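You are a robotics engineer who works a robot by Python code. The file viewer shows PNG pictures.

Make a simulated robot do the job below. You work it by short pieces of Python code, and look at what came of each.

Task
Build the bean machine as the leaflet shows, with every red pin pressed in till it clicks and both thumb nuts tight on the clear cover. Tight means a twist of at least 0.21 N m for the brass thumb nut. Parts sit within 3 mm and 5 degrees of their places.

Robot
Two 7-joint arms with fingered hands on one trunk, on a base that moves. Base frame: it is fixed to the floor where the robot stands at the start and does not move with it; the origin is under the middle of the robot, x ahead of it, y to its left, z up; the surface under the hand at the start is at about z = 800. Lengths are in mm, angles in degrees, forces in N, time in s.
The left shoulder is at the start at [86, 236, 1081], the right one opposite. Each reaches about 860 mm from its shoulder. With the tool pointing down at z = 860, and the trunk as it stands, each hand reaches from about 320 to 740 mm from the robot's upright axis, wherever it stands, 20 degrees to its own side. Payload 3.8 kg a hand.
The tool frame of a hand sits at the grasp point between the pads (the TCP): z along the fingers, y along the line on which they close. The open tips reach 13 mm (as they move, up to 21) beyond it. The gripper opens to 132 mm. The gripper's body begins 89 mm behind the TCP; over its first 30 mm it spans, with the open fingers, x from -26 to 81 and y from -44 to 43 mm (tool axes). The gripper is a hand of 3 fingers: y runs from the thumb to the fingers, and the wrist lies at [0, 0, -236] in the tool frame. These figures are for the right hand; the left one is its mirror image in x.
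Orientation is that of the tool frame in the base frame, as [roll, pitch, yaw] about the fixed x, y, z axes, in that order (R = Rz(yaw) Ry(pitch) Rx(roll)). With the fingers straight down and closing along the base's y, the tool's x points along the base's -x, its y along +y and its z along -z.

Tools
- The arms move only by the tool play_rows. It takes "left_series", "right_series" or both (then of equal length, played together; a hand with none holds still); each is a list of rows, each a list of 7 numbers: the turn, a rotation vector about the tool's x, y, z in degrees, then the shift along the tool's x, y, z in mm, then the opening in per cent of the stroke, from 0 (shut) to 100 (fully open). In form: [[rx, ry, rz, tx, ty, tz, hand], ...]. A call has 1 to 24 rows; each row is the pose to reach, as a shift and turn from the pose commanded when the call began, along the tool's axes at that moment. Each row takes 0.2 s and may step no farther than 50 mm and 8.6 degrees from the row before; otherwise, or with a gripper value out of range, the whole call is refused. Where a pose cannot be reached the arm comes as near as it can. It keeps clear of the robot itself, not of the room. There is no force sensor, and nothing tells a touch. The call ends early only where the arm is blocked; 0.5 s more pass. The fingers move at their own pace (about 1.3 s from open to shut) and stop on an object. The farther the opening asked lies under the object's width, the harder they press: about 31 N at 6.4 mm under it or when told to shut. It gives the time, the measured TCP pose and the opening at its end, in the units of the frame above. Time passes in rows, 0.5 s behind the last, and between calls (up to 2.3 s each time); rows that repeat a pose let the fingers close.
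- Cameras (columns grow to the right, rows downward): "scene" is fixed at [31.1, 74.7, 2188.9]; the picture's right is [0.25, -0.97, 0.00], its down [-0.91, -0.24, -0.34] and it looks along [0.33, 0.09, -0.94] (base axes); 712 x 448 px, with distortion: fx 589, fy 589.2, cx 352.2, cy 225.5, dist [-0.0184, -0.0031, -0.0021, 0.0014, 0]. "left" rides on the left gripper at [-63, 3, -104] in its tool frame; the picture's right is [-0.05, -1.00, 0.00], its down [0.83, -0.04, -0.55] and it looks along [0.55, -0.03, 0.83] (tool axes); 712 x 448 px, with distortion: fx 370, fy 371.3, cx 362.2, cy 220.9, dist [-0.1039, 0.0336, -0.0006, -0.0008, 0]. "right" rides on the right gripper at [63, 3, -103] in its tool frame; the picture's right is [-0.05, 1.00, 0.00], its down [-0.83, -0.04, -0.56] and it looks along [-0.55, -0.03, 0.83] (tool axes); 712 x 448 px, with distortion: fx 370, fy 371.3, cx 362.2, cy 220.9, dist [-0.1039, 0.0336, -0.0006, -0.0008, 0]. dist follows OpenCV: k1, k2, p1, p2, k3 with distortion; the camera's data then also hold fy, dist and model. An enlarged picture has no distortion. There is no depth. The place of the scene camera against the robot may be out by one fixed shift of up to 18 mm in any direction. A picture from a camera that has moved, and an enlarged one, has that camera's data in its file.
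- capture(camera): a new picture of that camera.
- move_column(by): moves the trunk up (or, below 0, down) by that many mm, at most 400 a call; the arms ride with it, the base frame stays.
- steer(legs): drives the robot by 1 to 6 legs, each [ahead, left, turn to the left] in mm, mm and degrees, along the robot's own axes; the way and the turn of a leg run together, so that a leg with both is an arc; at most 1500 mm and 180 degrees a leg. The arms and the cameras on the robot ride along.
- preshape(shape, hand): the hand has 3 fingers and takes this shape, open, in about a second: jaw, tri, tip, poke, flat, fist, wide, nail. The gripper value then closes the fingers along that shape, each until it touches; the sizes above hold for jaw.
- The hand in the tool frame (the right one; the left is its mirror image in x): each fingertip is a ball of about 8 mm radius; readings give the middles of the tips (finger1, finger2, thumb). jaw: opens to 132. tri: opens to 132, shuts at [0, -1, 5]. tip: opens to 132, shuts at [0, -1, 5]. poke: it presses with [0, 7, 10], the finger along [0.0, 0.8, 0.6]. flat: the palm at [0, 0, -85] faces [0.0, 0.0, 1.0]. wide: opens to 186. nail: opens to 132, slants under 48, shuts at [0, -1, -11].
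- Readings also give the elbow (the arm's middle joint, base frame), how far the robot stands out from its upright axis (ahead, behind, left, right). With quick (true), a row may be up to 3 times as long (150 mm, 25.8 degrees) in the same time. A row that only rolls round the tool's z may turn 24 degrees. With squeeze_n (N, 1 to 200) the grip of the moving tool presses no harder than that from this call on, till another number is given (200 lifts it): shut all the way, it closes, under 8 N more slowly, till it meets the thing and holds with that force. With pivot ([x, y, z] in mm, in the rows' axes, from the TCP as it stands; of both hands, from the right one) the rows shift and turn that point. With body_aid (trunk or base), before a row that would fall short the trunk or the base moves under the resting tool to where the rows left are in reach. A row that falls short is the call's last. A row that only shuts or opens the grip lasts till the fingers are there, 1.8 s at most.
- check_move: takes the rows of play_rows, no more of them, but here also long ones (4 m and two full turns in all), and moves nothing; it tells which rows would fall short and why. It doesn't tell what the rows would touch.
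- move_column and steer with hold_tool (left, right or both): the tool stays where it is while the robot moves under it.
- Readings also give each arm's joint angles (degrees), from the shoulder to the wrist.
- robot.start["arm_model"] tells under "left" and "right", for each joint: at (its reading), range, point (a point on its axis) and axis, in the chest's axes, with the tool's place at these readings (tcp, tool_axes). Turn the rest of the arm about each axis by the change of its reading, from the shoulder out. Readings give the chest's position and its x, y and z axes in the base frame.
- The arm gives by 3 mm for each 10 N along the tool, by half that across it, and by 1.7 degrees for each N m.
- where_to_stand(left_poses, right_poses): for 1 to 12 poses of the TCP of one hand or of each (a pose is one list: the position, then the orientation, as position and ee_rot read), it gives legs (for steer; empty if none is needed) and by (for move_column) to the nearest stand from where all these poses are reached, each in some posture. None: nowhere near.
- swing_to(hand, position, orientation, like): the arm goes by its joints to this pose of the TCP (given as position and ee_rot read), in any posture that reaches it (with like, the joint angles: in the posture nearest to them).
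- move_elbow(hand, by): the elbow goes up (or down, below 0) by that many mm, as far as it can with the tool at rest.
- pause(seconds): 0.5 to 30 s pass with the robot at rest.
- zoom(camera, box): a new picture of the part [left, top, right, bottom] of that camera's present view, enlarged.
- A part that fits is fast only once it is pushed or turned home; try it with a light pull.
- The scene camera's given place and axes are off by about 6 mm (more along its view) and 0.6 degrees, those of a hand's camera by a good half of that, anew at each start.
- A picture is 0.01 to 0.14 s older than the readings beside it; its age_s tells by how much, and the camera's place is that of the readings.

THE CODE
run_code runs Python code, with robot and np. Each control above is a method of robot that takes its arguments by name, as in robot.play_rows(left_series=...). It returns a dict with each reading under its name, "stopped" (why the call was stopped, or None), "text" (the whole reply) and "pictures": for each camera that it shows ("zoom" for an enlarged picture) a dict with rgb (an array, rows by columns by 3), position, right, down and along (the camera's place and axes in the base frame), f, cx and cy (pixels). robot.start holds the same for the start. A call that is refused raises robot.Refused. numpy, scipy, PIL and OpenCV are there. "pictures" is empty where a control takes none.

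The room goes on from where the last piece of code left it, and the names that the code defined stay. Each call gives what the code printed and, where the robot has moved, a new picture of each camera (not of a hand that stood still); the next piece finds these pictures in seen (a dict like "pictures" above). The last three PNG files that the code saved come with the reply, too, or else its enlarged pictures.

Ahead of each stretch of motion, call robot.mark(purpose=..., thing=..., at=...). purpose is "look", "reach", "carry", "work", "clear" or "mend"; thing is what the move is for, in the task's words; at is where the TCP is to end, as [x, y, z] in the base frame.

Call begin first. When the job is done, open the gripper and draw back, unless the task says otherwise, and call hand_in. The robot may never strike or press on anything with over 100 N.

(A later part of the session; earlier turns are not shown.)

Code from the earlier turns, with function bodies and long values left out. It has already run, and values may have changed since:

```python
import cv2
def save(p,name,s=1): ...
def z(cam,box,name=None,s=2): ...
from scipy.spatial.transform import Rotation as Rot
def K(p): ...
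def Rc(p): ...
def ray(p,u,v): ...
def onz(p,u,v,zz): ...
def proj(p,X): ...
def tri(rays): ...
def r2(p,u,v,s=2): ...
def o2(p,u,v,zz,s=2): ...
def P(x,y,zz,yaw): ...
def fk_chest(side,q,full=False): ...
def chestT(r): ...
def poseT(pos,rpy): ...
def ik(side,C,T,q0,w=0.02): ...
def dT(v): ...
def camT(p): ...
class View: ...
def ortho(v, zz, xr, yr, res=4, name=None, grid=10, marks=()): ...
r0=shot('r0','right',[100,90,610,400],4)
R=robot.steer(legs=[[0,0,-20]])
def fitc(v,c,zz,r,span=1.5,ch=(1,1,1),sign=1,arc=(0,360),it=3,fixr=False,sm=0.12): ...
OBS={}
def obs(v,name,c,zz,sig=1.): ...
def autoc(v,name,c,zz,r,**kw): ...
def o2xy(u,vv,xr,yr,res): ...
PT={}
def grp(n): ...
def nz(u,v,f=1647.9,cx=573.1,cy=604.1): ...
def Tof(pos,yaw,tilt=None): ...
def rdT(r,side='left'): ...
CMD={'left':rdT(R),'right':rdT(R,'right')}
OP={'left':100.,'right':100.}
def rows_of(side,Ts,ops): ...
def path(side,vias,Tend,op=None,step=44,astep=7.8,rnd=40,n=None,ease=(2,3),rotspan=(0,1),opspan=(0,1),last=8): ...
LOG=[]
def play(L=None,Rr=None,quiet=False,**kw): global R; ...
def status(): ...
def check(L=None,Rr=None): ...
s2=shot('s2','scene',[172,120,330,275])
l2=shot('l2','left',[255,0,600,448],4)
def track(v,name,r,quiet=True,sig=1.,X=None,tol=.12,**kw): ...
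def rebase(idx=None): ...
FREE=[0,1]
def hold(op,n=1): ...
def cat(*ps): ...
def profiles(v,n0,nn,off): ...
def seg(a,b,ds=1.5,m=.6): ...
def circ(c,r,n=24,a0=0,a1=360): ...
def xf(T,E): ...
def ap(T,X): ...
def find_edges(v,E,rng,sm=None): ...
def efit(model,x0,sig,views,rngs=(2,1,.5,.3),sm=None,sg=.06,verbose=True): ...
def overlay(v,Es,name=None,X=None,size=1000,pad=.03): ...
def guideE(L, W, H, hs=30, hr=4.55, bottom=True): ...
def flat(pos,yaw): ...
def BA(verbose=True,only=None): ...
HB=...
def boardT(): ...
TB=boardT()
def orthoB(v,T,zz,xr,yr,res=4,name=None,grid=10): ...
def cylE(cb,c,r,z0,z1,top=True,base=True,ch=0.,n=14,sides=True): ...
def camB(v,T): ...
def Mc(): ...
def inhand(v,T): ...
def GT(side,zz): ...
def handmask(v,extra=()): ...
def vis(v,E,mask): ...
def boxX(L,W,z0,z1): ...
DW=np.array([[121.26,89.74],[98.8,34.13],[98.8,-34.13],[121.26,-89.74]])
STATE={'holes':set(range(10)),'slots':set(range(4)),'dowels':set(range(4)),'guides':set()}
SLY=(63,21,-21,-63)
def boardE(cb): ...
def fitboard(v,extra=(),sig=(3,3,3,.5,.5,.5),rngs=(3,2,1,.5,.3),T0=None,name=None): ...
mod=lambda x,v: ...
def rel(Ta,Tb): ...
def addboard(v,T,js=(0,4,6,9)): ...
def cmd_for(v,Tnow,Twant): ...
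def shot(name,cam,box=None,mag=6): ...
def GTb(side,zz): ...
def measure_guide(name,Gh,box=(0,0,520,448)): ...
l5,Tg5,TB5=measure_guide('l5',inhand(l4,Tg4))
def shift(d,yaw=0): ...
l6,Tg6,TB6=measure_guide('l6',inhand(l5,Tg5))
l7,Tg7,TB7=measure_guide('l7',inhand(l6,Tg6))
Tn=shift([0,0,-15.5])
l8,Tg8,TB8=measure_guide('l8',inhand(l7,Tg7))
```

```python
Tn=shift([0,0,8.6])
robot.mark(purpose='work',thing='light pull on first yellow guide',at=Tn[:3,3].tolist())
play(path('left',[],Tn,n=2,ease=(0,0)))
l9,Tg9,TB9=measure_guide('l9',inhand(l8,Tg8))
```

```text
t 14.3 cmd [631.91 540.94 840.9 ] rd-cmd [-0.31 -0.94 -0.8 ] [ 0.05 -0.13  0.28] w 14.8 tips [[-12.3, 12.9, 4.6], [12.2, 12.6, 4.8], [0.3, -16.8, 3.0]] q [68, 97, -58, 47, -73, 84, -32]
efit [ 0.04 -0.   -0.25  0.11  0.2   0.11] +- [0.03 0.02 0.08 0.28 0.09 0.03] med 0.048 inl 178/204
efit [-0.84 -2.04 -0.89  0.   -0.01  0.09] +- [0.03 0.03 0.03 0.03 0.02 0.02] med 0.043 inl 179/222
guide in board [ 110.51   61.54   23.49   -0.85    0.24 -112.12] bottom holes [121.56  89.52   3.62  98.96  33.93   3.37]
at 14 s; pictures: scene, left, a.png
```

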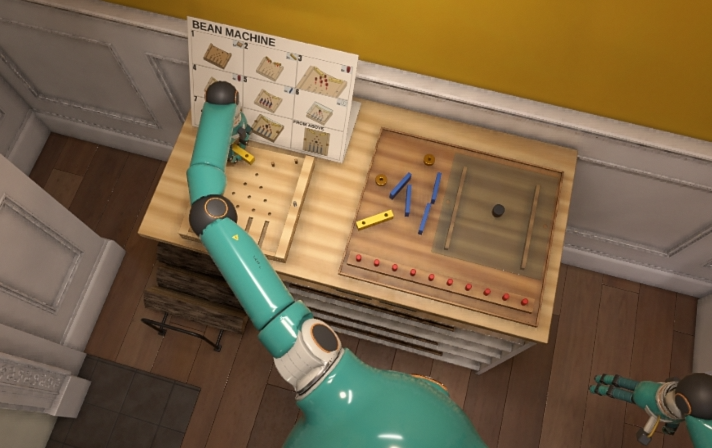

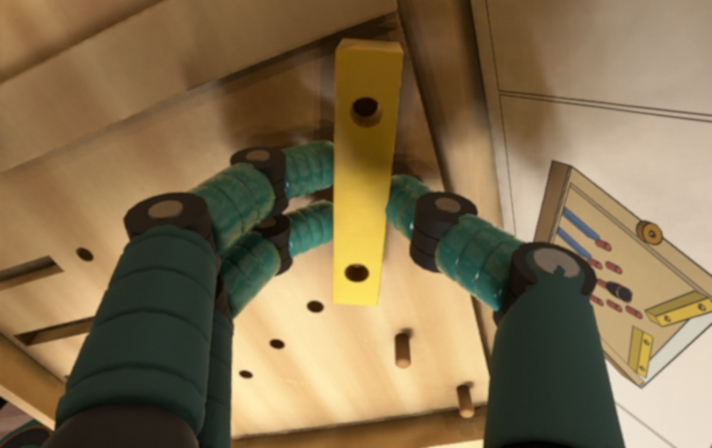

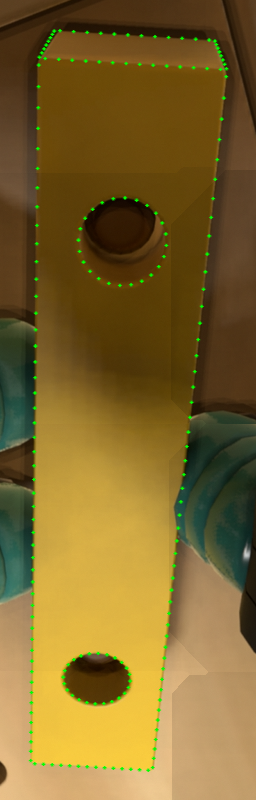

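```python
for v,T in ((l7,TB7),(l8,TB8),(l9,TB9)): addboard(v,T)
BA();TB=boardT()
gB=(PT['gB0']+PT['gB1'])/2;yawB=np.degrees(np.arctan2(*(PT['gB0']-PT['gB1'])[[1,0]]))%360;print(gB,yawB)
TgB=flat(gB,yawB)
def boxE(cb,L,W,H,n=(30,10,6)):
    """visible edges of a box with origin at top centre, seen from cb"""
    c=np.array([(-L/2,-W/2),(L/2,-W/2),(L/2,W/2),(-L/2,W/2)]);E=[seg([*c[i],0],[*c[(i+1)%4],0],n[i%2]) for i in range(4)]
    vs=cb
    for i in range(4):
        if vs[i]: E.append(seg([*c[i],-H],[*c[(i+1)%4],-H],n[i%2]))
        if vs[i] or vs[i-1]: E.append(seg([*c[i],0],[*c[i],-H],n[2]))
    return np.vstack(E)
def faces(v,T,L,W):
    cb=camB(v,T);return [cb[1]<-W/2-3,cb[0]>L/2+3,cb[1]>W/2+3,cb[0]<-L/2-3]
for vs in ([l2],[r0],[s2]):
    mod=lambda x,v:xf(TgB@dT(x[:6]),np.vstack([boxE(faces(v,TgB,94,18),94,17.9,x[6]),circ([30,0,0],4.57),circ([-30,0,0],4.57)]))
    x,_=efit(mod,[0,0,0,0,0,0,20.5],[1,1,.3,.05,.05,1,2],vs,rngs=(1.5,1,.7,.5),sg=.1)
    if vs[0] is l2: overlay(l2,[mod(x,l2)],'a.png',size=1400,pad=.02)
```

```text
cost 23.4 n 171
scene [-8.42  5.17 -7.34  0.39  0.09 -0.22] +- [1.97 2.47 1.88 0.09 0.08 0.11]
left [ 0.77  1.86 -4.51  0.31 -0.    0.13] +- [0.76 1.14 1.68 0.05 0.09 0.1 ]
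right [-1.27 -0.76  6.1   0.27 -0.07 -0.2 ] +- [0.66 1.38 1.71 0.1  0.11 0.11]
{'z_knob': (845.47, 2.28), 'zb': (820.74, 1.97), 'zg': (827.73, 1.99), 'zn': (822.97, 1.99), 'zp': (841.92, 1.95)}
l1 [-0.17 -0.01  0.12  0.02  0.01  0.04] rms 0.19 []
l2 [ 0.08 -0.34  0.42  0.07  0.03 -0.04] rms 0.36 []
l3 [ 0.05  0.25 -0.13 -0.04  0.01 -0.01] rms 0.12 []
l4 [ 0.17  0.41 -0.05 -0.06  0.05 -0.05] rms 0.18 []
l5 [ 0.72 -0.02 -0.47  0.02  0.04  0.05] rms 0.44 []
l6 [-0.86  0.08  0.08 -0.03 -0.09 -0.04] rms 0.33 []
l7 [ 0.42 -0.15  0.1   0.01  0.04 -0.01] rms 0.17 []
l8 [-0.06  0.37  0.37  0.05 -0.02  0.02] rms 0.49 []
l9 [-0.34 -0.51 -0.57 -0.02 -0.06  0.05] rms 0.36 []
r0 [ 0.15 -0.03 -0.55  0.07  0.06 -0.01] rms 0.23 []
r1 [-0.2   0.    0.72 -0.04 -0.07 -0.01] rms 0.30 []
s0 [0. 0. 0. 0. 0. 0.] rms 0.38 []
s1 [0. 0. 0. 0. 0. 0.] rms 0.33 []
s2 [0. 0. 0. 0. 0. 0.] rms 0.42 []
board [522.86 479.1    0.93] 820.7430014576292 res 0.03043913374335716
[543.88 156.75 827.73] 305.20961576486724
efit [-0.08 -0.24 -0.18 -0.02 -0.02  0.03 20.66] +- [0.13 0.21 0.16 0.05 0.05 0.09 0.07] med 0.059 inl 139/186
efit [-0.05  0.02 -0.08  0.01  0.   -0.02 20.49] +- [0.05 0.22 0.24 0.05 0.05 0.08 0.08] med 0.055 inl 119/170
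efit [ 0.05  0.15 -0.14 -0.01  0.01 -0.03 20.34] +- [0.06 0.1  0.29 0.05 0.05 0.05 0.14] med 0.041 inl 157/186
at 14 s; pictures: a.png
```

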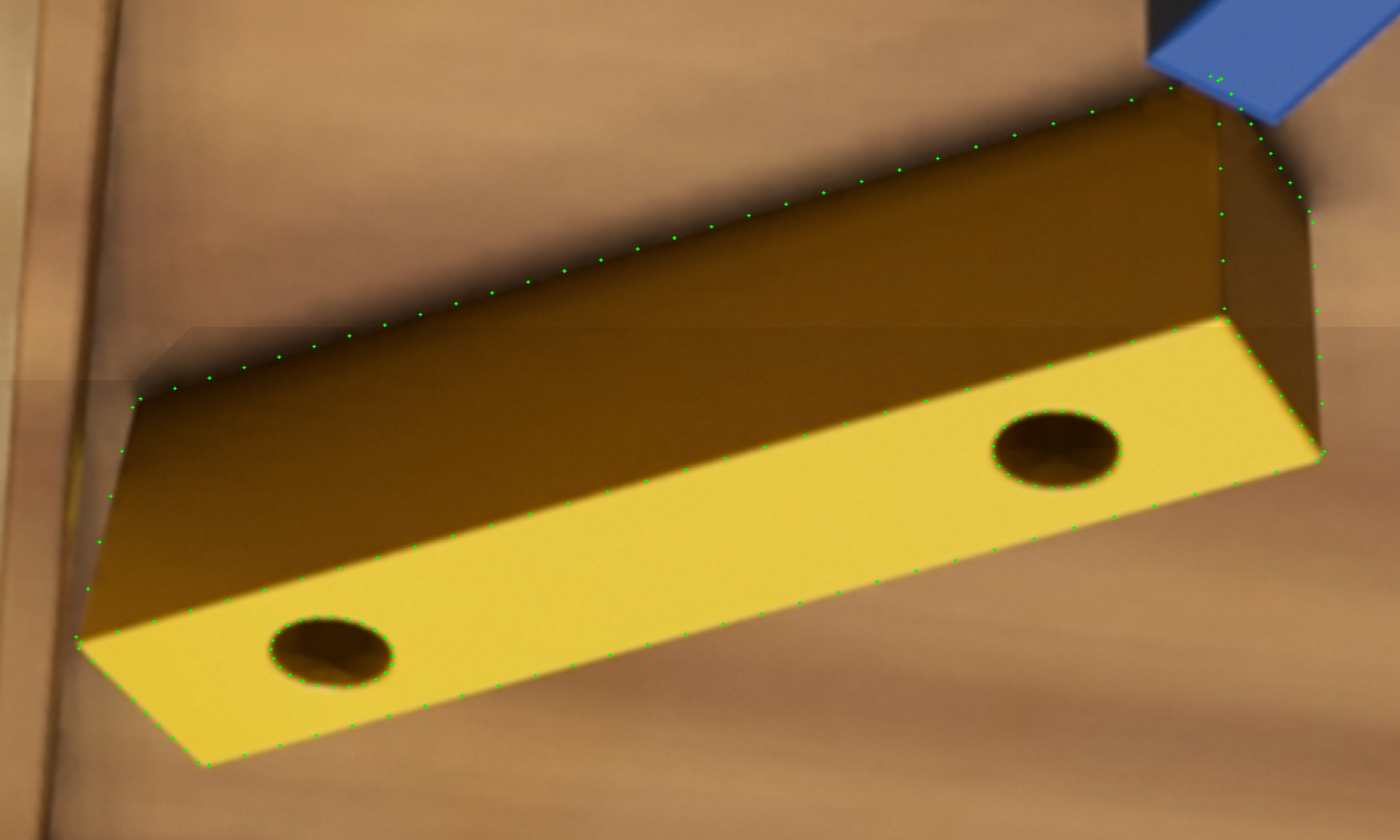

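```python
Tn=shift([0,0,-3.8])
robot.mark(purpose='work',thing='seat first yellow guide',at=Tn[:3,3].tolist())
play(([Tn],[0]),quiet=True)
robot.mark(purpose='clear',thing='first yellow guide',at=Tn[:3,3].tolist())
play(hold(27),quiet=True)
STATE['dowels']-={0,1};STATE['guides'].add(1)
Th=Tof([gB[0],gB[1],868],yawB);c=CMD['left'][:3,3]
robot.mark(purpose='reach',thing='second yellow guide',at=Th[:3,3].tolist())
play(path('left',[[c[0],c[1],895],[gB[0],gB[1]+30,900]],Th,rnd=45,rotspan=(.1,.95)))
FREE.append(len(LOG)-1)
l10=shot('l10','left',[290,0,440,300],4)
mod=lambda x,v:xf(TgB@dT(x),guideE(94,17.8,20.4,30,4.57))
x,_=efit(mod,np.zeros(6),[3,3,2,.3,.3,2],[l10],rngs=(3,2,1,.5,.3));overlay(l10,[mod(x,l10)],'a.png',size=800)
print(inhand(l10,TgB@dT(x)))
```

```text
t 19.1 cmd [543.88 156.75 868.  ] rd-cmd [ 0.62 -2.45 -0.1 ] [-0.08 -0.06  0.09] w 34.9 tips [[-12.6, 26.1, 5.4], [11.6, 25.5, 4.7], [0.0, -26.7, 3.5]] q [82, 89, -50, 114, -85, 90, 101]
efit [-0.11 -0.64 -0.4   0.15  0.15 -0.04] +- [0.02 0.02 0.09 0.19 0.09 0.03] med 0.051 inl 185/204
[[ 1.    0.    0.   -1.21]
 [ 0.   -1.    0.   -1.54]
 [ 0.   -0.   -1.   39.51]
 [ 0.    0.    0.    1.  ]]
at 19 s; pictures: scene, left, a.png
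```

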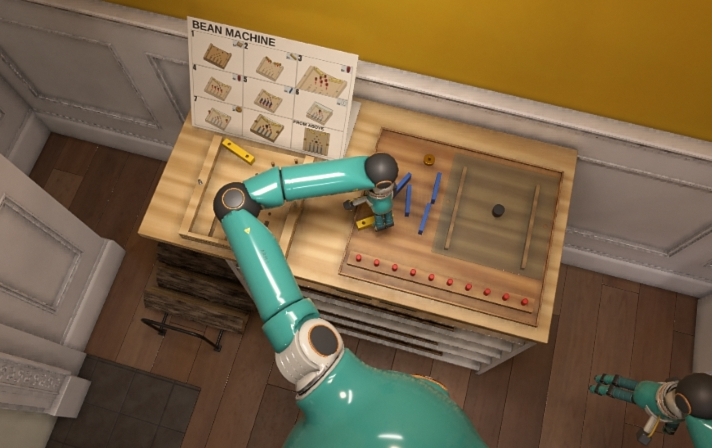

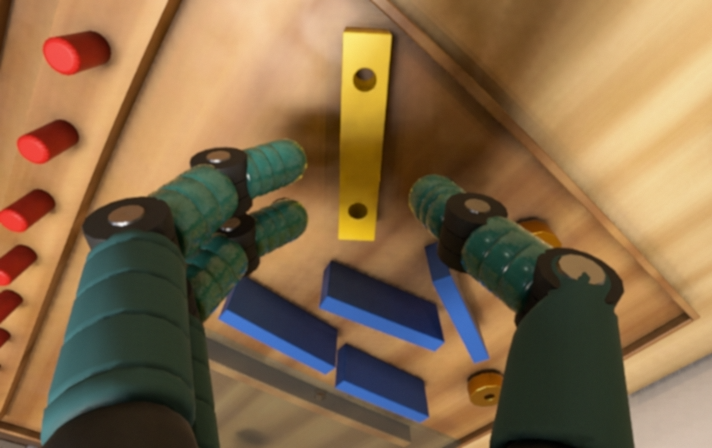

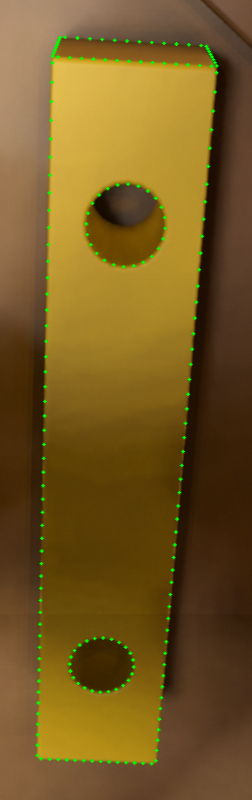

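```python
Tg10=TgB@dT(x)
l10.cover([0,15,120,290],4)
for k,X in (('gB0',[30,0,0]),('gB1',[-30,0,0])): OBS[('l10',k)]=(l10.norm(ap(Tg10,X)),1)
for j in range(3): track(l10,'p%d'%j,4.78,span=1.0,ch=(0,1,1),sign=-1,quiet=False)
Gref=inhand(l5,Tg5);print(Gref[:3,3],inhand(l10,Tg10)[:3,3])
d=inhand(l10,Tg10)[:3,3]-np.array([Gref[0,3],Gref[1,3]+.4,Gref[2,3]]);Tg=CMD['left']@dT([*d,0,0,0]);print(Tg[:3,3])
robot.mark(purpose='reach',thing='second yellow guide',at=Tg[:3,3].tolist())
play(cat(path('left',[],Tg,step=22,ease=(1,2)),([Tg],[0])))
Th=TB@GTb(-1,22)@np.linalg.inv(Gref);print(Th[:3,3],rel(Tof(Th[:3,3],292.9),Th))
Th[2,3]+=1.5;Th[0,3]+=.6
c=CMD['left'][:3,3]
robot.mark(purpose='carry',thing='second yellow guide',at=Th[:3,3].tolist())
play(path('left',[[c[0],c[1],898],[Th[0,3]-12,Th[1,3]-25,898]],Th,rnd=40,rotspan=(.12,.9)));FREE.append(len(LOG)-1)
l11,Tg11,TB11=measure_guide('l11',Gref)
```

```text
l10 p0 [433.67 169.74] 4.78 0.0 
l10 p1 [432.6  124.63] 4.81 0.019 
l10 p2 [431.96  79.51] 4.83 0.022 
[-1.08  0.53 -4.11] [-1.21 -1.54 39.51]
[545.82 158.28 824.37]
t 21.7 cmd [545.82 158.28 824.37] rd-cmd [-0.02 -2.88 -0.67] [-0.08 -0.06 -0.01] w 15.0 tips [[-12.0, 14.8, 4.6], [11.1, 15.2, 4.9], [0.2, -14.1, 3.4]] q [77, 87, -52, 113, -90, 85, 101]
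[634.63 418.09 858.61] [-0.    0.    0.   -2.5  -0.04  0.05]
t 24.4 cmd [635.23 418.09 860.11] rd-cmd [-0.33 -0.39 -1.61] [-0.03  0.21 -0.05] w 15.0 tips [[-12.0, 14.8, 4.6], [11.1, 15.2, 4.9], [0.2, -14.1, 3.4]] q [72, 100, -55, 71, -75, 84, 34]
efit [-0.5   0.3   1.85  0.35  0.21 -0.11] +- [0.03 0.02 0.08 0.26 0.08 0.03] med 0.041 inl 186/204
efit [-0.35 -0.54  0.55  0.01 -0.05 -0.03] +- [0.32 0.2  0.53 0.46 0.42 0.16] med 0.012 inl 23/23
guide in board [109.91 -61.76  43.23   0.28   0.26 -68.08] bottom holes [ 98.76 -33.81  23.37 121.16 -89.47  23.09]
at 24 s; pictures: scene, left, a.png
```

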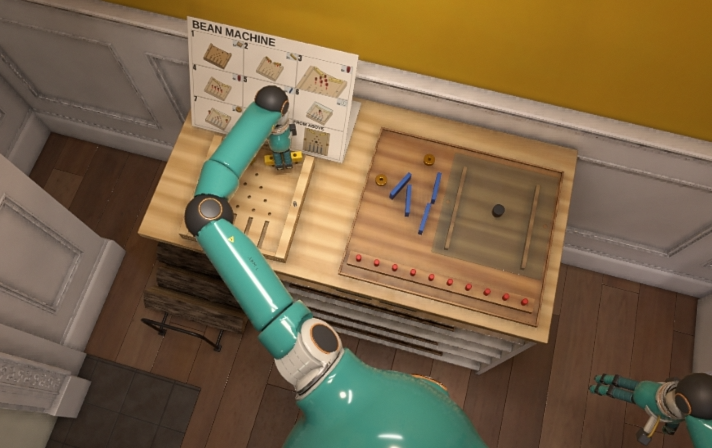

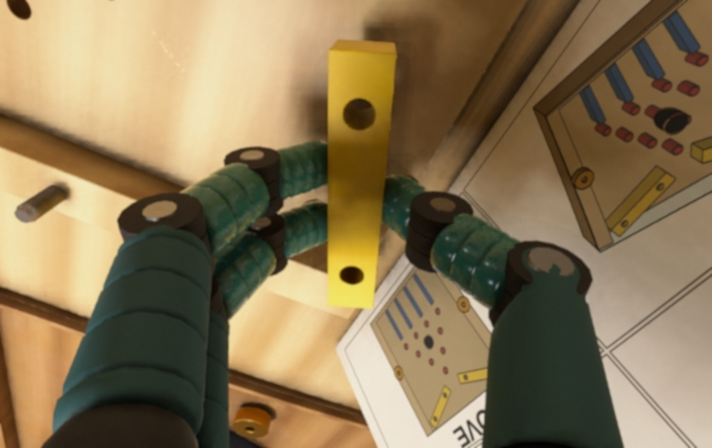

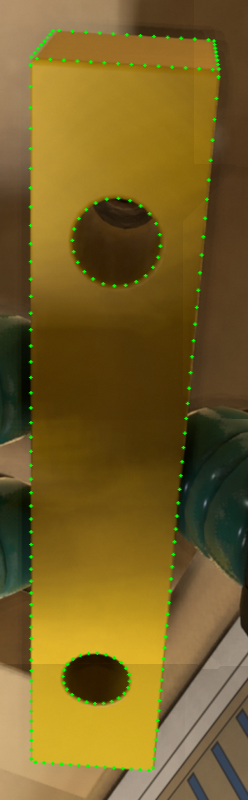

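```python
def handmask(v,extra=(),dil=11):
    im=cv2.GaussianBlur(v.full['rgb'].astype(np.float32),(0,0),1.2);r,g,b=im[...,0],im[...,1],im[...,2]
    gm=cv2.morphologyEx(((g>r*.95)&(g>b*.88)).astype(np.uint8),cv2.MORPH_OPEN,np.ones((5,5),np.uint8))
    n,lab,st,_=cv2.connectedComponentsWithStats(gm);gm=np.isin(lab,[i for i in range(1,n) if st[i,4]>250]).astype(np.uint8)
    near=cv2.dilate(gm,cv2.getStructuringElement(cv2.MORPH_ELLIPSE,(71,71)))
    m=gm|(((r-b<.5*r)&(r<120)).astype(np.uint8)&near)
    m=cv2.morphologyEx(m,cv2.MORPH_OPEN,np.ones((5,5),np.uint8));m=cv2.morphologyEx(m,cv2.MORPH_CLOSE,np.ones((21,21),np.uint8))
    for X in extra: cv2.fillConvexPoly(m,cv2.convexHull(v.px(X).astype(np.int32)),1)
    return cv2.dilate(m,np.ones((dil,dil),np.uint8))
RH=21.2
def boardE(cb,rails=True):
    E=[circ(HB[j],4.35,20) for j in STATE['holes']]
    for j in STATE['slots']:
        y=SLY[j];c=[(-51.55,y-5.48),(-51.55,y+5.48),(-128.4,y+5.48),(-128.4,y-5.48)]
        E+=[seg([*c[i],0],[*c[(i+1)%4],0],(6,16)[i%2],1.5) for i in range(4)]
    for j in STATE['dowels']: E.append(cylE(cb,DW[j],3.92,0,16.1,top=False))
    E.append(seg([137.8,-105,0],[137.8,105,0],30))
    if rails:
        for s_ in (1,-1):
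            E+=[seg([-130,s_*112.2,RH],[136,s_*112.2,RH],30),seg([-140,s_*134.65,RH],[136,s_*134.65,RH],30),seg([137.8,s_*112.2,RH],[137.8,s_*134.6,RH],8),cylE(cb,[-1.9,s_*123.45],3.9,RH+2,39,top=False,base=False)]
        E+=[seg([-132.2,-110,RH],[-132.2,110,RH],20),seg([-141.7,-130,RH],[-141.7,130,RH],20)]
    return np.vstack(E)
TB11=fitboard(l11,[ap(Tg11,boxX(94,18,-20,0))],name='a.png',rngs=(1.5,1,.6,.4));print(rel(TB11,Tg11),ap(np.linalg.inv(TB11)@Tg11,[[-30,0,-20],[30,0,-20]]).ravel())
print(rel(fitboard(l7,[ap(Tg7,boxX(94,18,-20,0))],rngs=(2.5,1.5,1,.6,.4)),Tg7),rel(TB7,Tg7))
```

```text
efit [-0.22 -0.68  0.37 -0.1  -0.01 -0.16] +- [0.18 0.07 0.18 0.16 0.15 0.1 ] med 0.048 inl 44/56
[109.89 -61.45  43.38   0.37   0.34 -67.94] [ 98.7  -33.49  23.56 121.23 -89.09  23.2 ]
efit [-0.03 -0.11 -0.05  0.04  0.03 -0.07] +- [0.03 0.03 0.03 0.03 0.02 0.02] med 0.069 inl 176/226
[ 108.59   62.54   29.71   -0.24    0.08 -111.86] [ 110.36   61.98   29.47   -0.33    0.15 -111.93]
at 24 s; pictures: a.png
```

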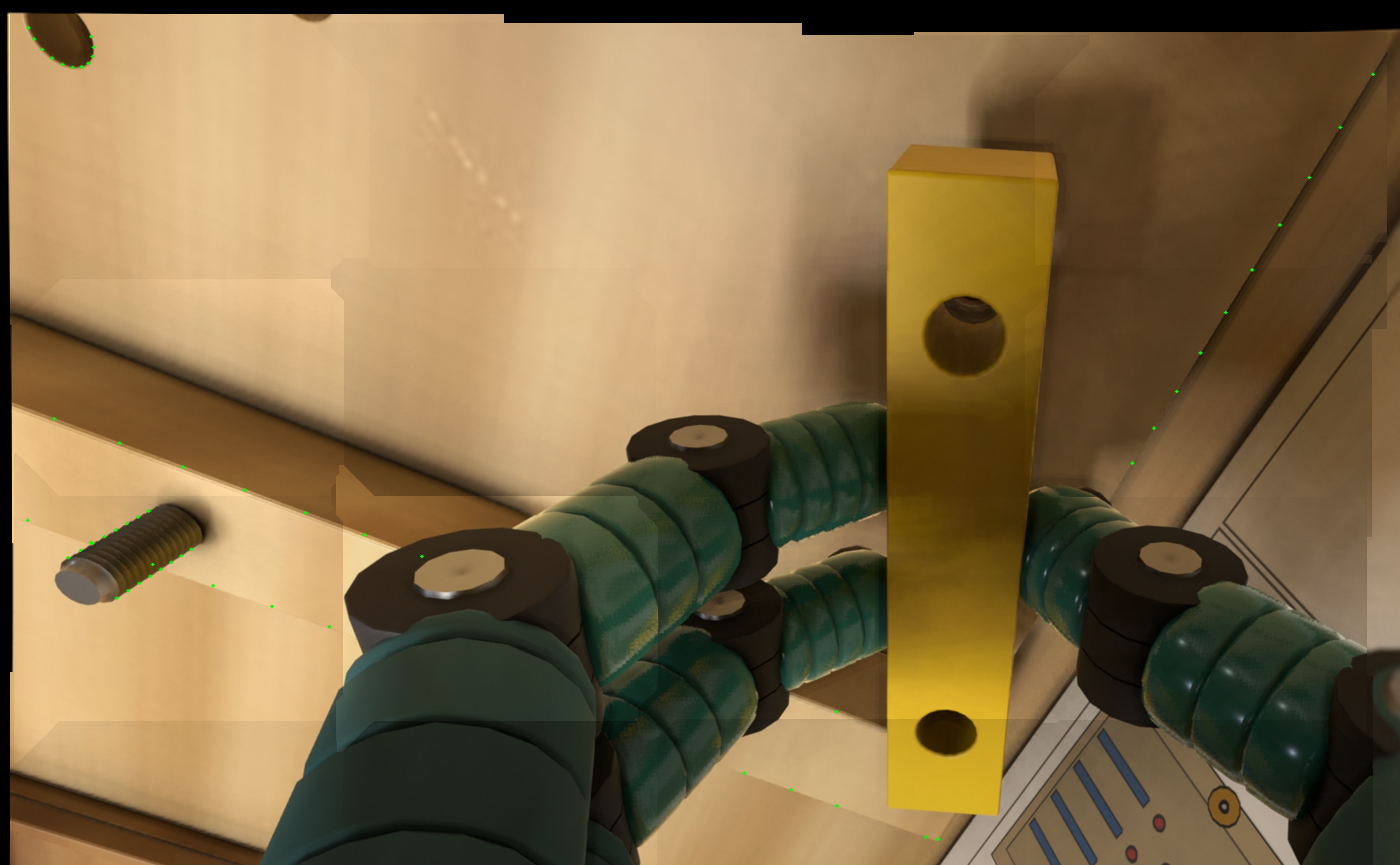

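```python
Tn=shift(TB[:3,:3]@np.array([.05,-.6,-13.]))
robot.mark(purpose='work',thing='seat second yellow guide',at=(Tn[:3,3]-[0,0,13]).tolist())
play(path('left',[[*Tn[:2,3],CMD['left'][2,3]-3]],Tn,n=3,ease=(1,0),rnd=1))
if R['left_position'][2]-CMD['left'][2,3]<1:
    play(path('left',[],shift([0,0,-13]),n=3,ease=(0,1)))
l12,Tg12,TB12=measure_guide('l12',inhand(l11,Tg11))
```

```text
t 25.4 cmd [635.29 417.5  847.11] rd-cmd [ 1.71 -1.6  -1.11] [-0.   -0.11  0.15] w 15.0 tips [[-12.0, 14.8, 4.6], [11.1, 15.2, 4.9], [0.2, -14.1, 3.4]] q [70, 100, -56, 71, -75, 83, 34]
t 26.3 cmd [635.29 417.5  834.11] rd-cmd [ 1.61 -1.    1.89] [-0.   -0.11  0.05] w 15.0 tips [[-12.0, 14.8, 4.6], [11.1, 15.2, 4.9], [0.2, -14.1, 3.4]] q [69, 100, -56, 72, -74, 81, 34]
efit [-0.01  0.11  0.47 -0.85  0.05 -0.01] +- [0.03 0.02 0.08 0.27 0.09 0.03] med 0.040 inl 187/204
efit [-0.61  0.42  0.82 -0.12 -0.16  0.29] +- [0.25 0.09 0.38 0.2  0.11 0.11] med 0.028 inl 32/43
guide in board [109.9  -62.8   19.79  -0.47   0.36 -68.33] bottom holes [ 98.62 -34.87  -0.02 120.77 -90.63  -0.39]
at 26 s; pictures: scene, left, a.png
```

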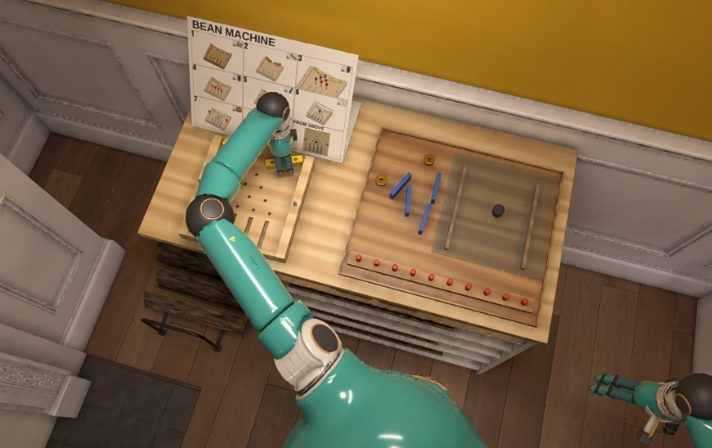

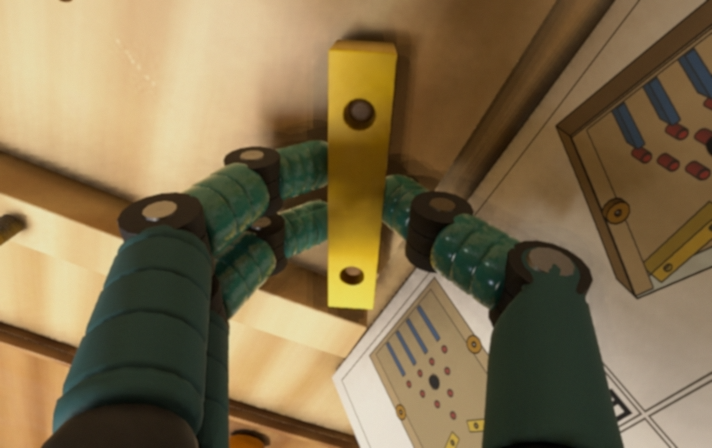

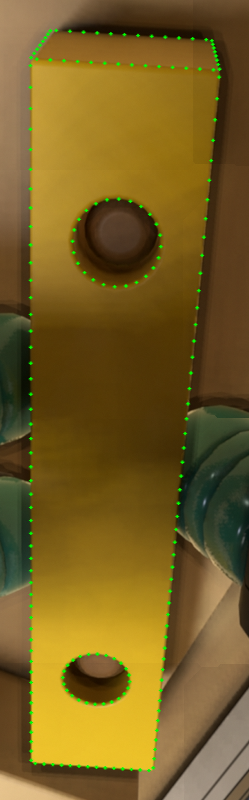

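```python
robot.mark(purpose='clear',thing='second yellow guide',at=CMD['left'][:3,3].tolist())
play(([shift([0,0,2])]*2,[12,27]),quiet=True)
STATE['dowels']=set();STATE['guides'].add(-1)
YP=270.9
Th=Tof([PT['p0'][0],PT['p0'][1]+1.5,880],YP);c=CMD['left'][:3,3]
robot.mark(purpose='reach',thing='red pin 1',at=Th[:3,3].tolist())
play(path('left',[[c[0],c[1],897],[Th[0,3]+20,Th[1,3]+25,897]],Th,rnd=45,rotspan=(.12,.95),op=100,opspan=(.25,1)))
R=robot.preshape(shape='tip',hand='left');print(R['text']);OP['left']=100
```

```text
t 30.2 cmd [433.67 171.24 880.  ] rd-cmd [ 1.63  0.06 -0.1 ] [-0.1 -0.2  0.4] w 124.0 tips [[-12.0, 74.6, 6.0], [12.1, 73.7, 5.2], [-0.4, -73.1, 3.6]] q [73, 103, -42, 137, -79, 83, 79]
t: 31.1
left_position: [435.4, 171.4, 879.8]
left_ee_rot: [-180.0, -0.1, -89.2]
left_grip_width: 131.3
left_shape: tip
left_fingertips: [[-12.0, 74.6, 6.0], [12.1, 73.7, 5.2], [0.4, -75.1, 4.2]]
left_joint angles: [72.6, 103.3, -41.6, 137.2, -79.2, 82.8, 78.0]
left_elbow: [339.9, 453.5, 1144.6]
right_position: [221.0, -421.9, 1028.5]
right_ee_rot: [179.8, 0.0, 160.2]
right_grip_width: 131.9
right_shape: jaw
right_fingertips: [[12.5, 73.8, 5.4], [-11.1, 74.3, 4.7], [0.2, -74.8, 3.8]]
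right_joint angles: [106.4, 106.9, -49.5, 127.1, 120.8, -102.8, -37.1]
right_elbow: [-35.0, -555.4, 1186.4]
trunk travel left (down, up): [-381.0, 100.0]
robot x, y, heading: [-1.4, -2.0, -19.4]
stands out: [436.0, 280.0, 615.0, 608.0]
chest position: [36.8, -13.3, 1081.1]
chest axes: [[0.8452, -0.3023, -0.4407], [0.3368, 0.9416, 0.0], [0.4149, -0.1484, 0.8977]]
at 31 s; pictures: scene, left
```

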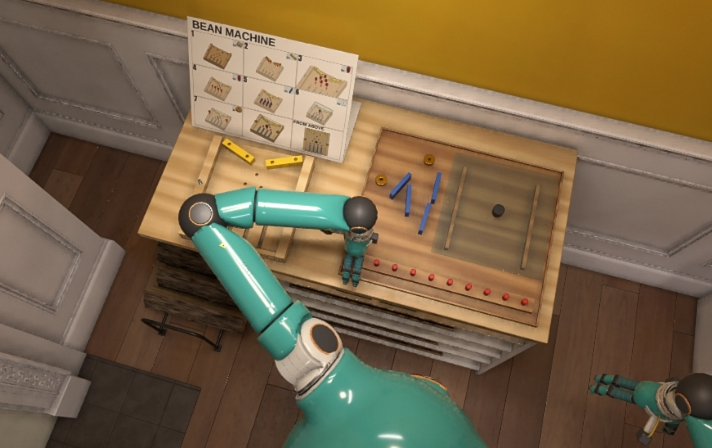

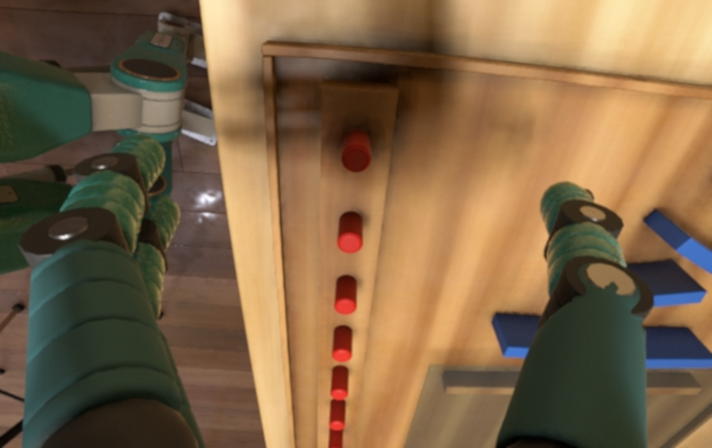

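```python
FREE.append(len(LOG)-1)
l13=shot('l13','left',[310,120,390,448],6)
for j in range(6): track(l13,'p%d'%j,4.8,span=1.0,ch=(0,1,1),sign=-1,quiet=False)
BA();TB=boardT()
def pinE(cb,r=6,H=20.5,rt=4.8,ch=1.2,peg=None):
    # origin top centre, z up
    E=[cylE(cb,[0,0],r,-H,0,top=False,base=True,ch=ch,n=16),circ([0,0,0],rt,28)]
    return np.vstack(E)
for j in (0,1,2):
    T0=flat(PT['p%d'%j],0)
    mod=lambda x,v:xf(T0@dT(x[:6]),pinE(camB(v,T0),x[6],x[7],x[8]))
    x,_=efit(mod,[0,0,0,0,0,0,6,20.5,4.8],[1,1,.1,.2,.2,.01,.3,2,.2],[l13],rngs=(1.,.7,.4,.3))
    if j==1: overlay(l13,[mod(x,l13)],'a.png',size=800)
z('scene',[318,72,352,96],'b.png',1.5);
```

```text
l13 p0 [432.4  169.79] 4.85 0.047 
l13 p1 [431.76 124.83] 4.81 0.029 
l13 p2 [431.18  79.78] 4.82 0.025 
l13 p3 [431.36  35.31] 5.47 0.069 REJ
l13 p4 [431.02 -10.01] 5.83 0.084 REJ
l13 p5 [430.6  -54.54] 5.56 0.067 REJ
cost 37.5 n 187
scene [-8.16  3.9  -7.06  0.33  0.08 -0.16] +- [1.76 2.26 1.87 0.08 0.07 0.06]
left [ 0.9   2.   -4.31  0.35  0.05  0.2 ] +- [0.37 1.1  1.64 0.05 0.06 0.06]
right [-1.25 -1.01  6.1   0.31 -0.1  -0.17] +- [0.6  1.2  1.68 0.09 0.09 0.08]
{'z_knob': (845.14, 2.26), 'zb': (820.39, 1.96), 'zg': (827.33, 1.96), 'zn': (822.61, 1.96), 'zp': (841.74, 1.95)}
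l1 [-0.21 -0.18  0.21 -0.02 -0.05  0.02] rms 0.51 []
l10 [-0.5   0.33 -0.43  0.09  0.18  0.02] rms 1.06 []
l13 [ 0.73  0.03 -0.13  0.    0.03  0.09] rms 1.04 []
l2 [ 0.12 -0.29  0.67  0.06 -0.01 -0.05] rms 0.46 []
l3 [ 0.02  0.29  0.15 -0.04 -0.01 -0.03] rms 0.27 []
l4 [ 0.12  0.37 -0.05 -0.06  0.03 -0.05] rms 0.16 []
l5 [ 0.68 -0.06 -0.48  0.01  0.02  0.04] rms 0.44 []
l6 [-0.89  0.04  0.07 -0.04 -0.11 -0.05] rms 0.35 []
l7 [ 0.4  -0.2   0.09  0.01  0.02 -0.02] rms 0.25 []
l8 [-0.07  0.31  0.36  0.05 -0.04  0.01] rms 0.51 []
l9 [-0.35 -0.57 -0.58 -0.02 -0.08  0.04] rms 0.36 []
r0 [ 0.17 -0.02 -0.52  0.07  0.06 -0.01] rms 0.35 []
r1 [-0.22 -0.02  0.69 -0.03 -0.08 -0.01] rms 0.28 []
s0 [0. 0. 0. 0. 0. 0.] rms 0.51 []
s1 [0. 0. 0. 0. 0. 0.] rms 0.51 []
s2 [0. 0. 0. 0. 0. 0.] rms 0.50 []
board [522.93 478.95   0.87] 820.393772836746 res 0.04579413202873184
efit [-0.07 -0.12  0.01  0.01 -0.08 -0.    6.48 21.44  5.3 ] +- [0.03 0.06 0.1  0.2  0.13 0.01 0.03 0.27 0.03] med 0.029 inl 51/60
efit [ 0.1  -0.44  0.01 -0.02 -0.06  0.    6.46 21.69  5.13] +- [0.04 0.09 0.1  0.2  0.14 0.01 0.03 0.17 0.04] med 0.040 inl 43/60
efit [ 0.01 -0.55  0.01 -0.02 -0.01  0.    6.45 21.53  4.88] +- [0.04 0.12 0.1  0.2  0.14 0.01 0.03 0.12 0.05] med 0.023 inl 49/60
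at 31 s; pictures: a.png, b.png
```

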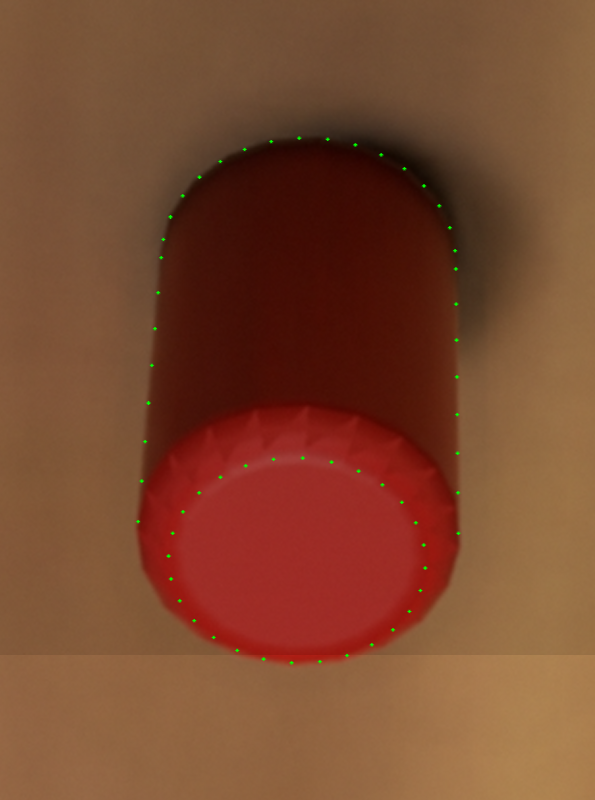

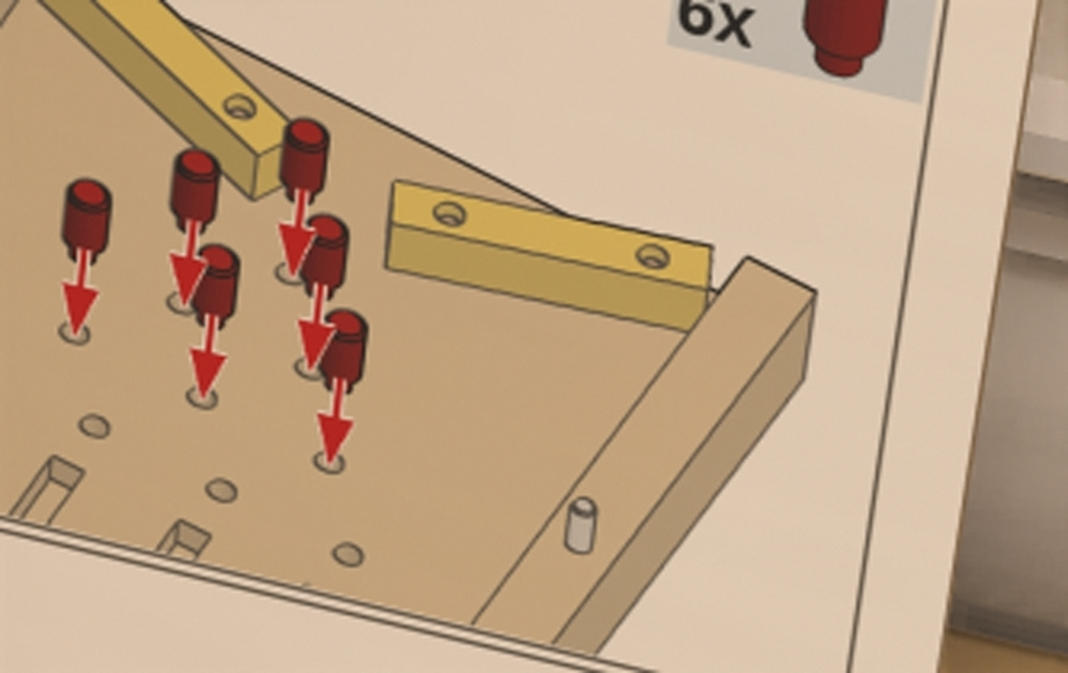

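```python
def pinE(cb,r=6.47,H=21.2,ch=1.5,top=True):
    d=np.degrees(np.arctan2(cb[1],cb[0]))
    E=[cylE(cb,[0,0],r,-H,0,top=False,base=True,ch=ch,n=16)]
    if top: E+=[circ([0,0,-ch],r,12,d-70,d+70),circ([0,0,-ch],r,4,d+90,d+115),circ([0,0,-ch],r,4,d-115,d-90)]
    return np.vstack(E)
p0h=inhand(l13,flat(PT['p0'],0))[:3,3];print(p0h)
Tg=CMD['left']@dT([p0h[0]-0,p0h[1]-2.0,p0h[2]+1.5,0,0,0]);print(Tg[:3,3])
robot.mark(purpose='reach',thing='red pin 1',at=Tg[:3,3].tolist())
play(path('left',[],Tg,op=20,n=7,ease=(1,2),opspan=(0,.8)))
l14=shot('l14','left',[270,120,460,270],4)
```

```text
[ 2.08  0.05 37.6 ]
[435.65 169.2  840.9 ]
t 33.0 cmd [435.65 169.2  840.9 ] rd-cmd [ 1.95 -1.7  -0.1 ] [-0.1 -0.  -0.1] w 35.8 tips [[-11.8, 23.4, 5.3], [12.1, 22.6, 5.8], [-0.5, -30.6, 4.2]] q [71, 100, -48, 137, -87, 79, 80]
at 33 s; pictures: scene, left, 355_zoom.png, 356_zoom.png, 357_zoom.png
```

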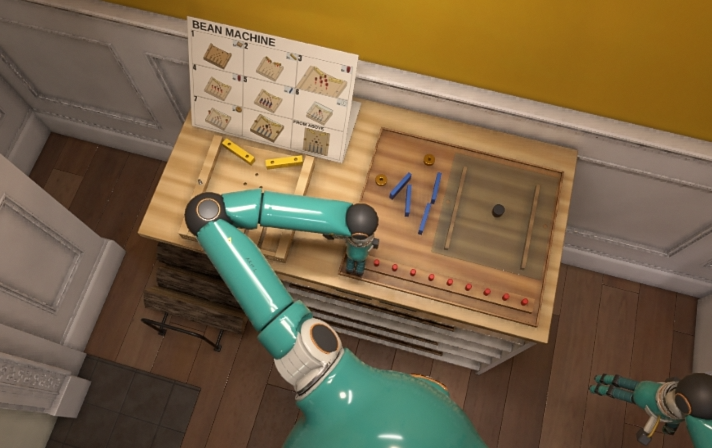

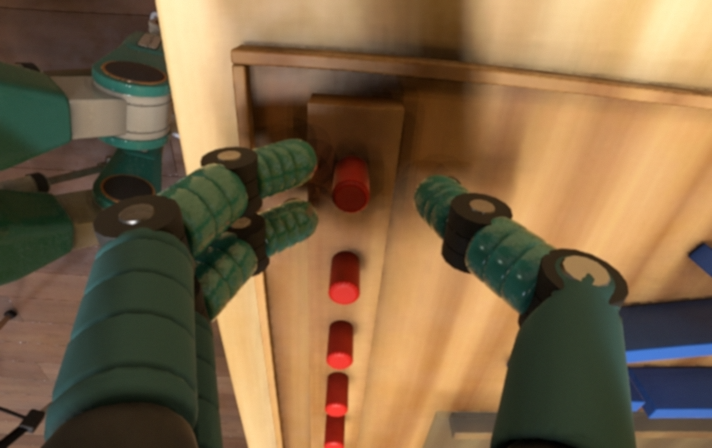

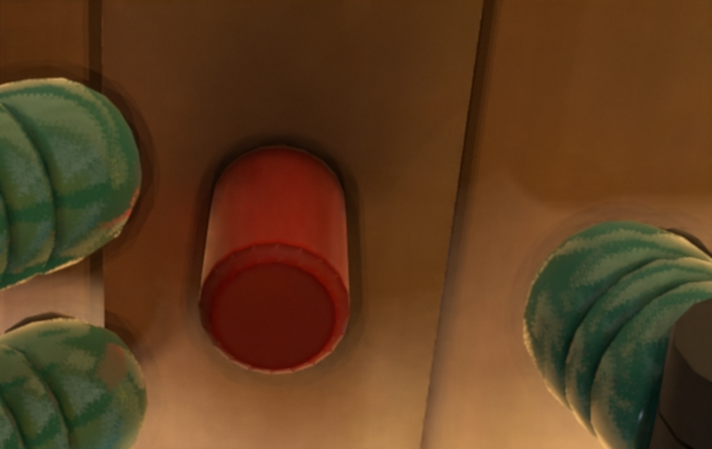

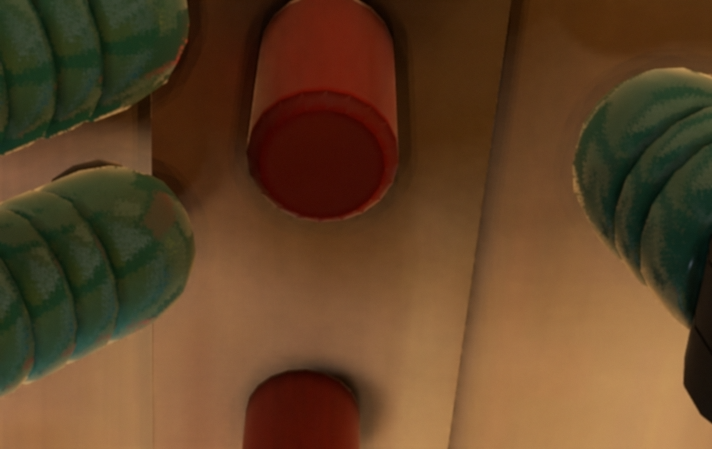

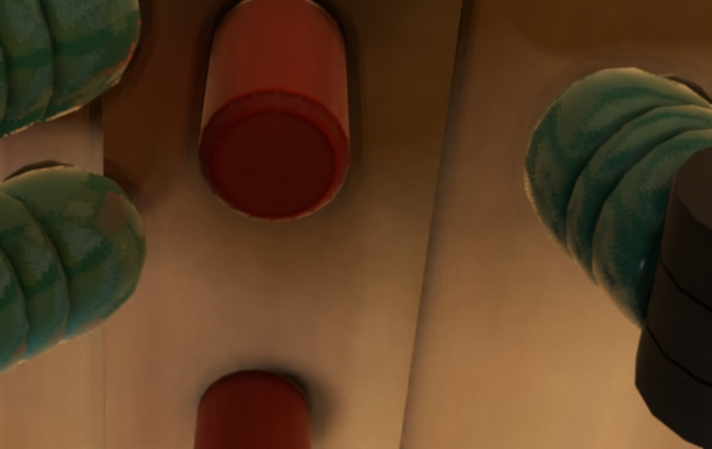

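```python
l15=shot('l15','left',[270,125,450,250],6)
def sphE(cb,c,r,a0,a1,n=16):
    c=np.array(c,float);d=c-cb;D=np.linalg.norm(d);d/=D;u=np.array([0,1.,0]);u-=d*(u@d);u/=np.linalg.norm(u);w=np.cross(d,u)
    cc=c-d*r*r/D;rr=r*np.sqrt(1-r*r/D/D);an=np.radians(np.linspace(a0,a1,n))
    return np.c_[cc+rr*(np.cos(an)[:,None]*u+np.sin(an)[:,None]*w),-np.sin(an)[:,None]*u+np.cos(an)[:,None]*w]
def toolT(v): return v.T()@np.linalg.inv(Mc())
def mod(x,v):
    Tt=toolT(v);cb=Mc()[:3,3];o=np.array([x[0],0,x[1]])
    return xf(Tt,np.vstack([sphE(cb,o+[-12,x[2],5],x[4],110,250),sphE(cb,o+[12,x[2],5],x[4],110,250),sphE(cb,o+[0,x[3],4],x[4],-60,80)]))
x,_=efit(mod,[0,0,21.5,-22.5,8],[3,3,3,5,1],[l15],rngs=(3,2,1,.6,.4))
T0=flat(PT['p0'],0);mp=lambda x,v:xf(T0@dT(x),pinE(camB(v,T0)))
xp,_=efit(mp,np.zeros(6),[2,2,2,.2,.2,.01],[l15],rngs=(2,1.,.7,.4,.3))
overlay(l15,[mod(x,l15),mp(xp,l15)],'a.png',size=1200);print(inhand(l15,T0@dT(xp))[:3,3])
```

```text
efit [  2.76   3.81  21.84 -21.52   8.1 ] +- [0.33 0.59 0.2  0.2  0.14] med 0.080 inl 33/48
efit [-0.93  1.39  1.    0.06  0.03 -0.  ] +- [0.03 0.2  0.41 0.16 0.13 0.01] med 0.022 inl 51/52
[-1.32  1.62 -1.61]
at 33 s; pictures: a.png
```

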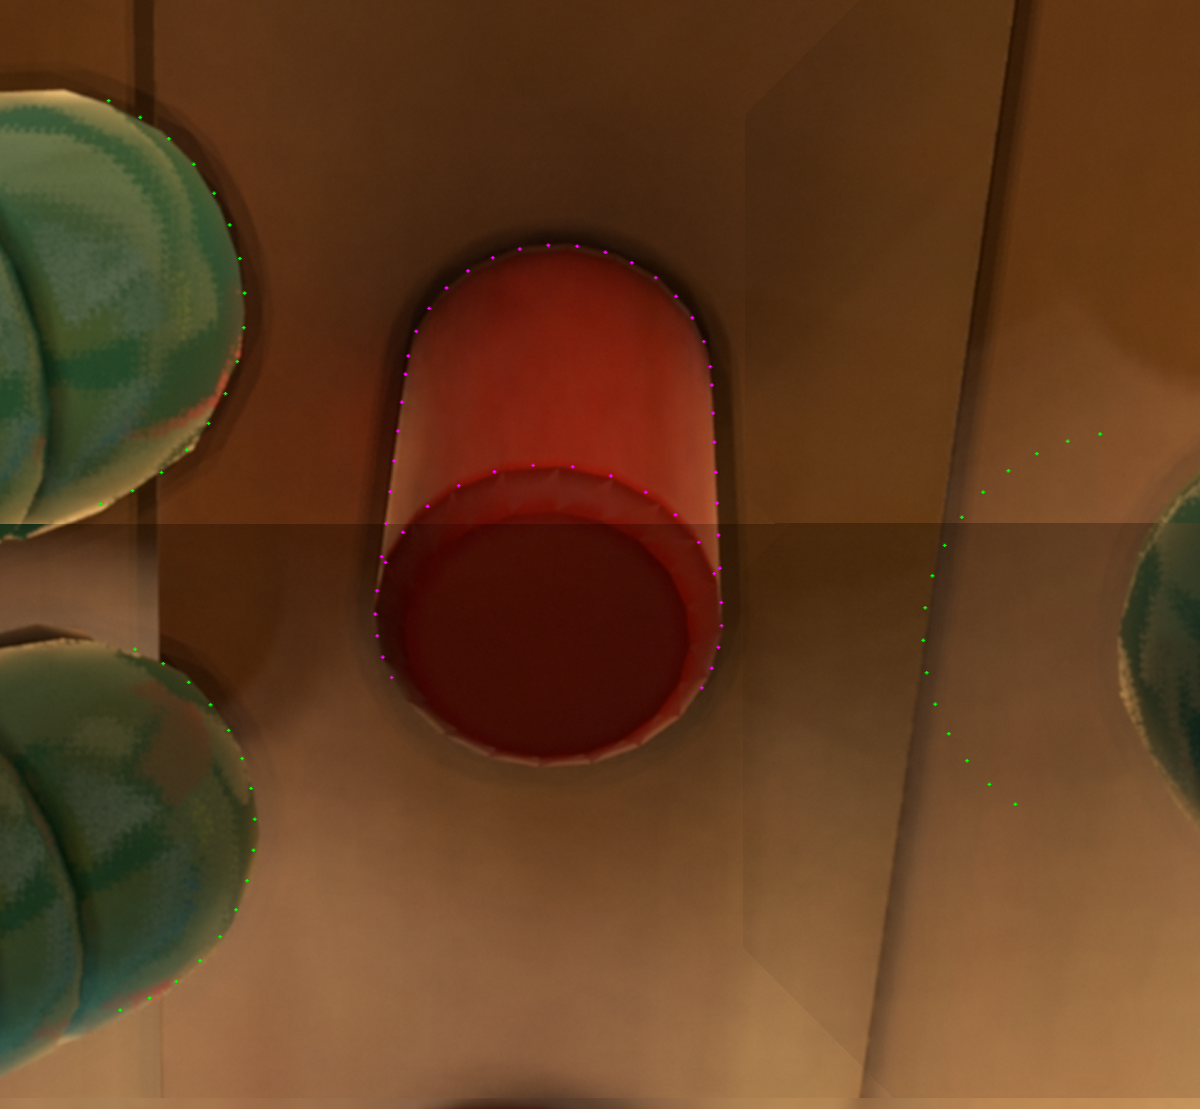

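```python
Tg=CMD['left']@dT([-1.1,-1.2,0,0,0,0])
play(([Tg,Tg],[18,0]))
def measure_pin(name,Ph,box=(300,130,410,240),sig=(2,2,2,3,3,.01),show=True,v=None):
    v=v or shot(name,'left',list(box),6);T0=toolT(v)@Ph
    mask=handmask_green(v)
    E=pinE(camB(v,T0));k=vis(v,xf(T0,E),mask);E=E[k]
    x,sd=efit(lambda x,v:xf(T0@dT(x),E),np.zeros(6),sig,[v],rngs=(2,1.2,.7,.4,.3));T=T0@dT(x)
    if show: overlay(v,[xf(T,E)],'a.png',size=900,pad=.07)
    print('pin in hand',rel(np.diag([1,-1,-1,1.]),inhand(v,T)))
    return v,T
def handmask_green(v,dil=3):
    im=v.full['rgb'].astype(np.float32);r,g,b=im[...,0],im[...,1],im[...,2]
    gm=cv2.morphologyEx((g>r*.95).astype(np.uint8),cv2.MORPH_OPEN,np.ones((3,3),np.uint8));return cv2.dilate(gm,np.ones((dil,dil),np.uint8))
PH0=np.diag([1,-1,-1,1.]);PH0[:3,3]=[0,2.8,-1.6]
l16,Tp=measure_pin('l16',PH0)
```

```text
t 35.0 cmd [436.83 170.31 840.9 ] rd-cmd [ 1.77 -0.41  0.1 ] [-0.1 -0.1 -0.1] w 0.5 tips [[-12.0, -2.4, 0.4], [11.6, 1.4, 0.7], [-0.6, -1.0, -0.6]] q [71, 100, -48, 137, -87, 79, 79]
Traceback (most recent call last):
  File "code39", line 16, in <module>
    l16,Tp=measure_pin('l16',PH0)
           ~~~~~~~~~~~^^^^^^^^^^^
  File "code39", line 8, in measure_pin
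    x,sd=efit(lambda x,v:xf(T0@dT(x),E),np.zeros(6),sig,[v],rngs=(2,1.2,.7,.4,.3));T=T0@dT(x)
         ~~~~^^^^^^^^^^^^^^^^^^^^^^^^^^^^^^^^^^^^^^^^^^^^^^^^^^^^^^^^^^^^^^^^^^^^^
  File "code19", line 36, in efit
    Ms=[find_edges(v,model(x,v),rng,sm) for v in views];sc_=max(sg,rng/6)
        ~~~~~~~~~~^^^^^^^^^^^^^^^^^^^^^
  File "code19", line 22, in find_edges
    M=int(rng/np.median(dep)/stp)+8;o=np.arange(-M,M+1)*stp
      ~~~^^^^^^^^^^^^^^^^^^^^^^^^
ValueError: cannot convert float NaN to integer
at 35 s; pictures: scene, left, 366_zoom.png, 367_zoom.png
```

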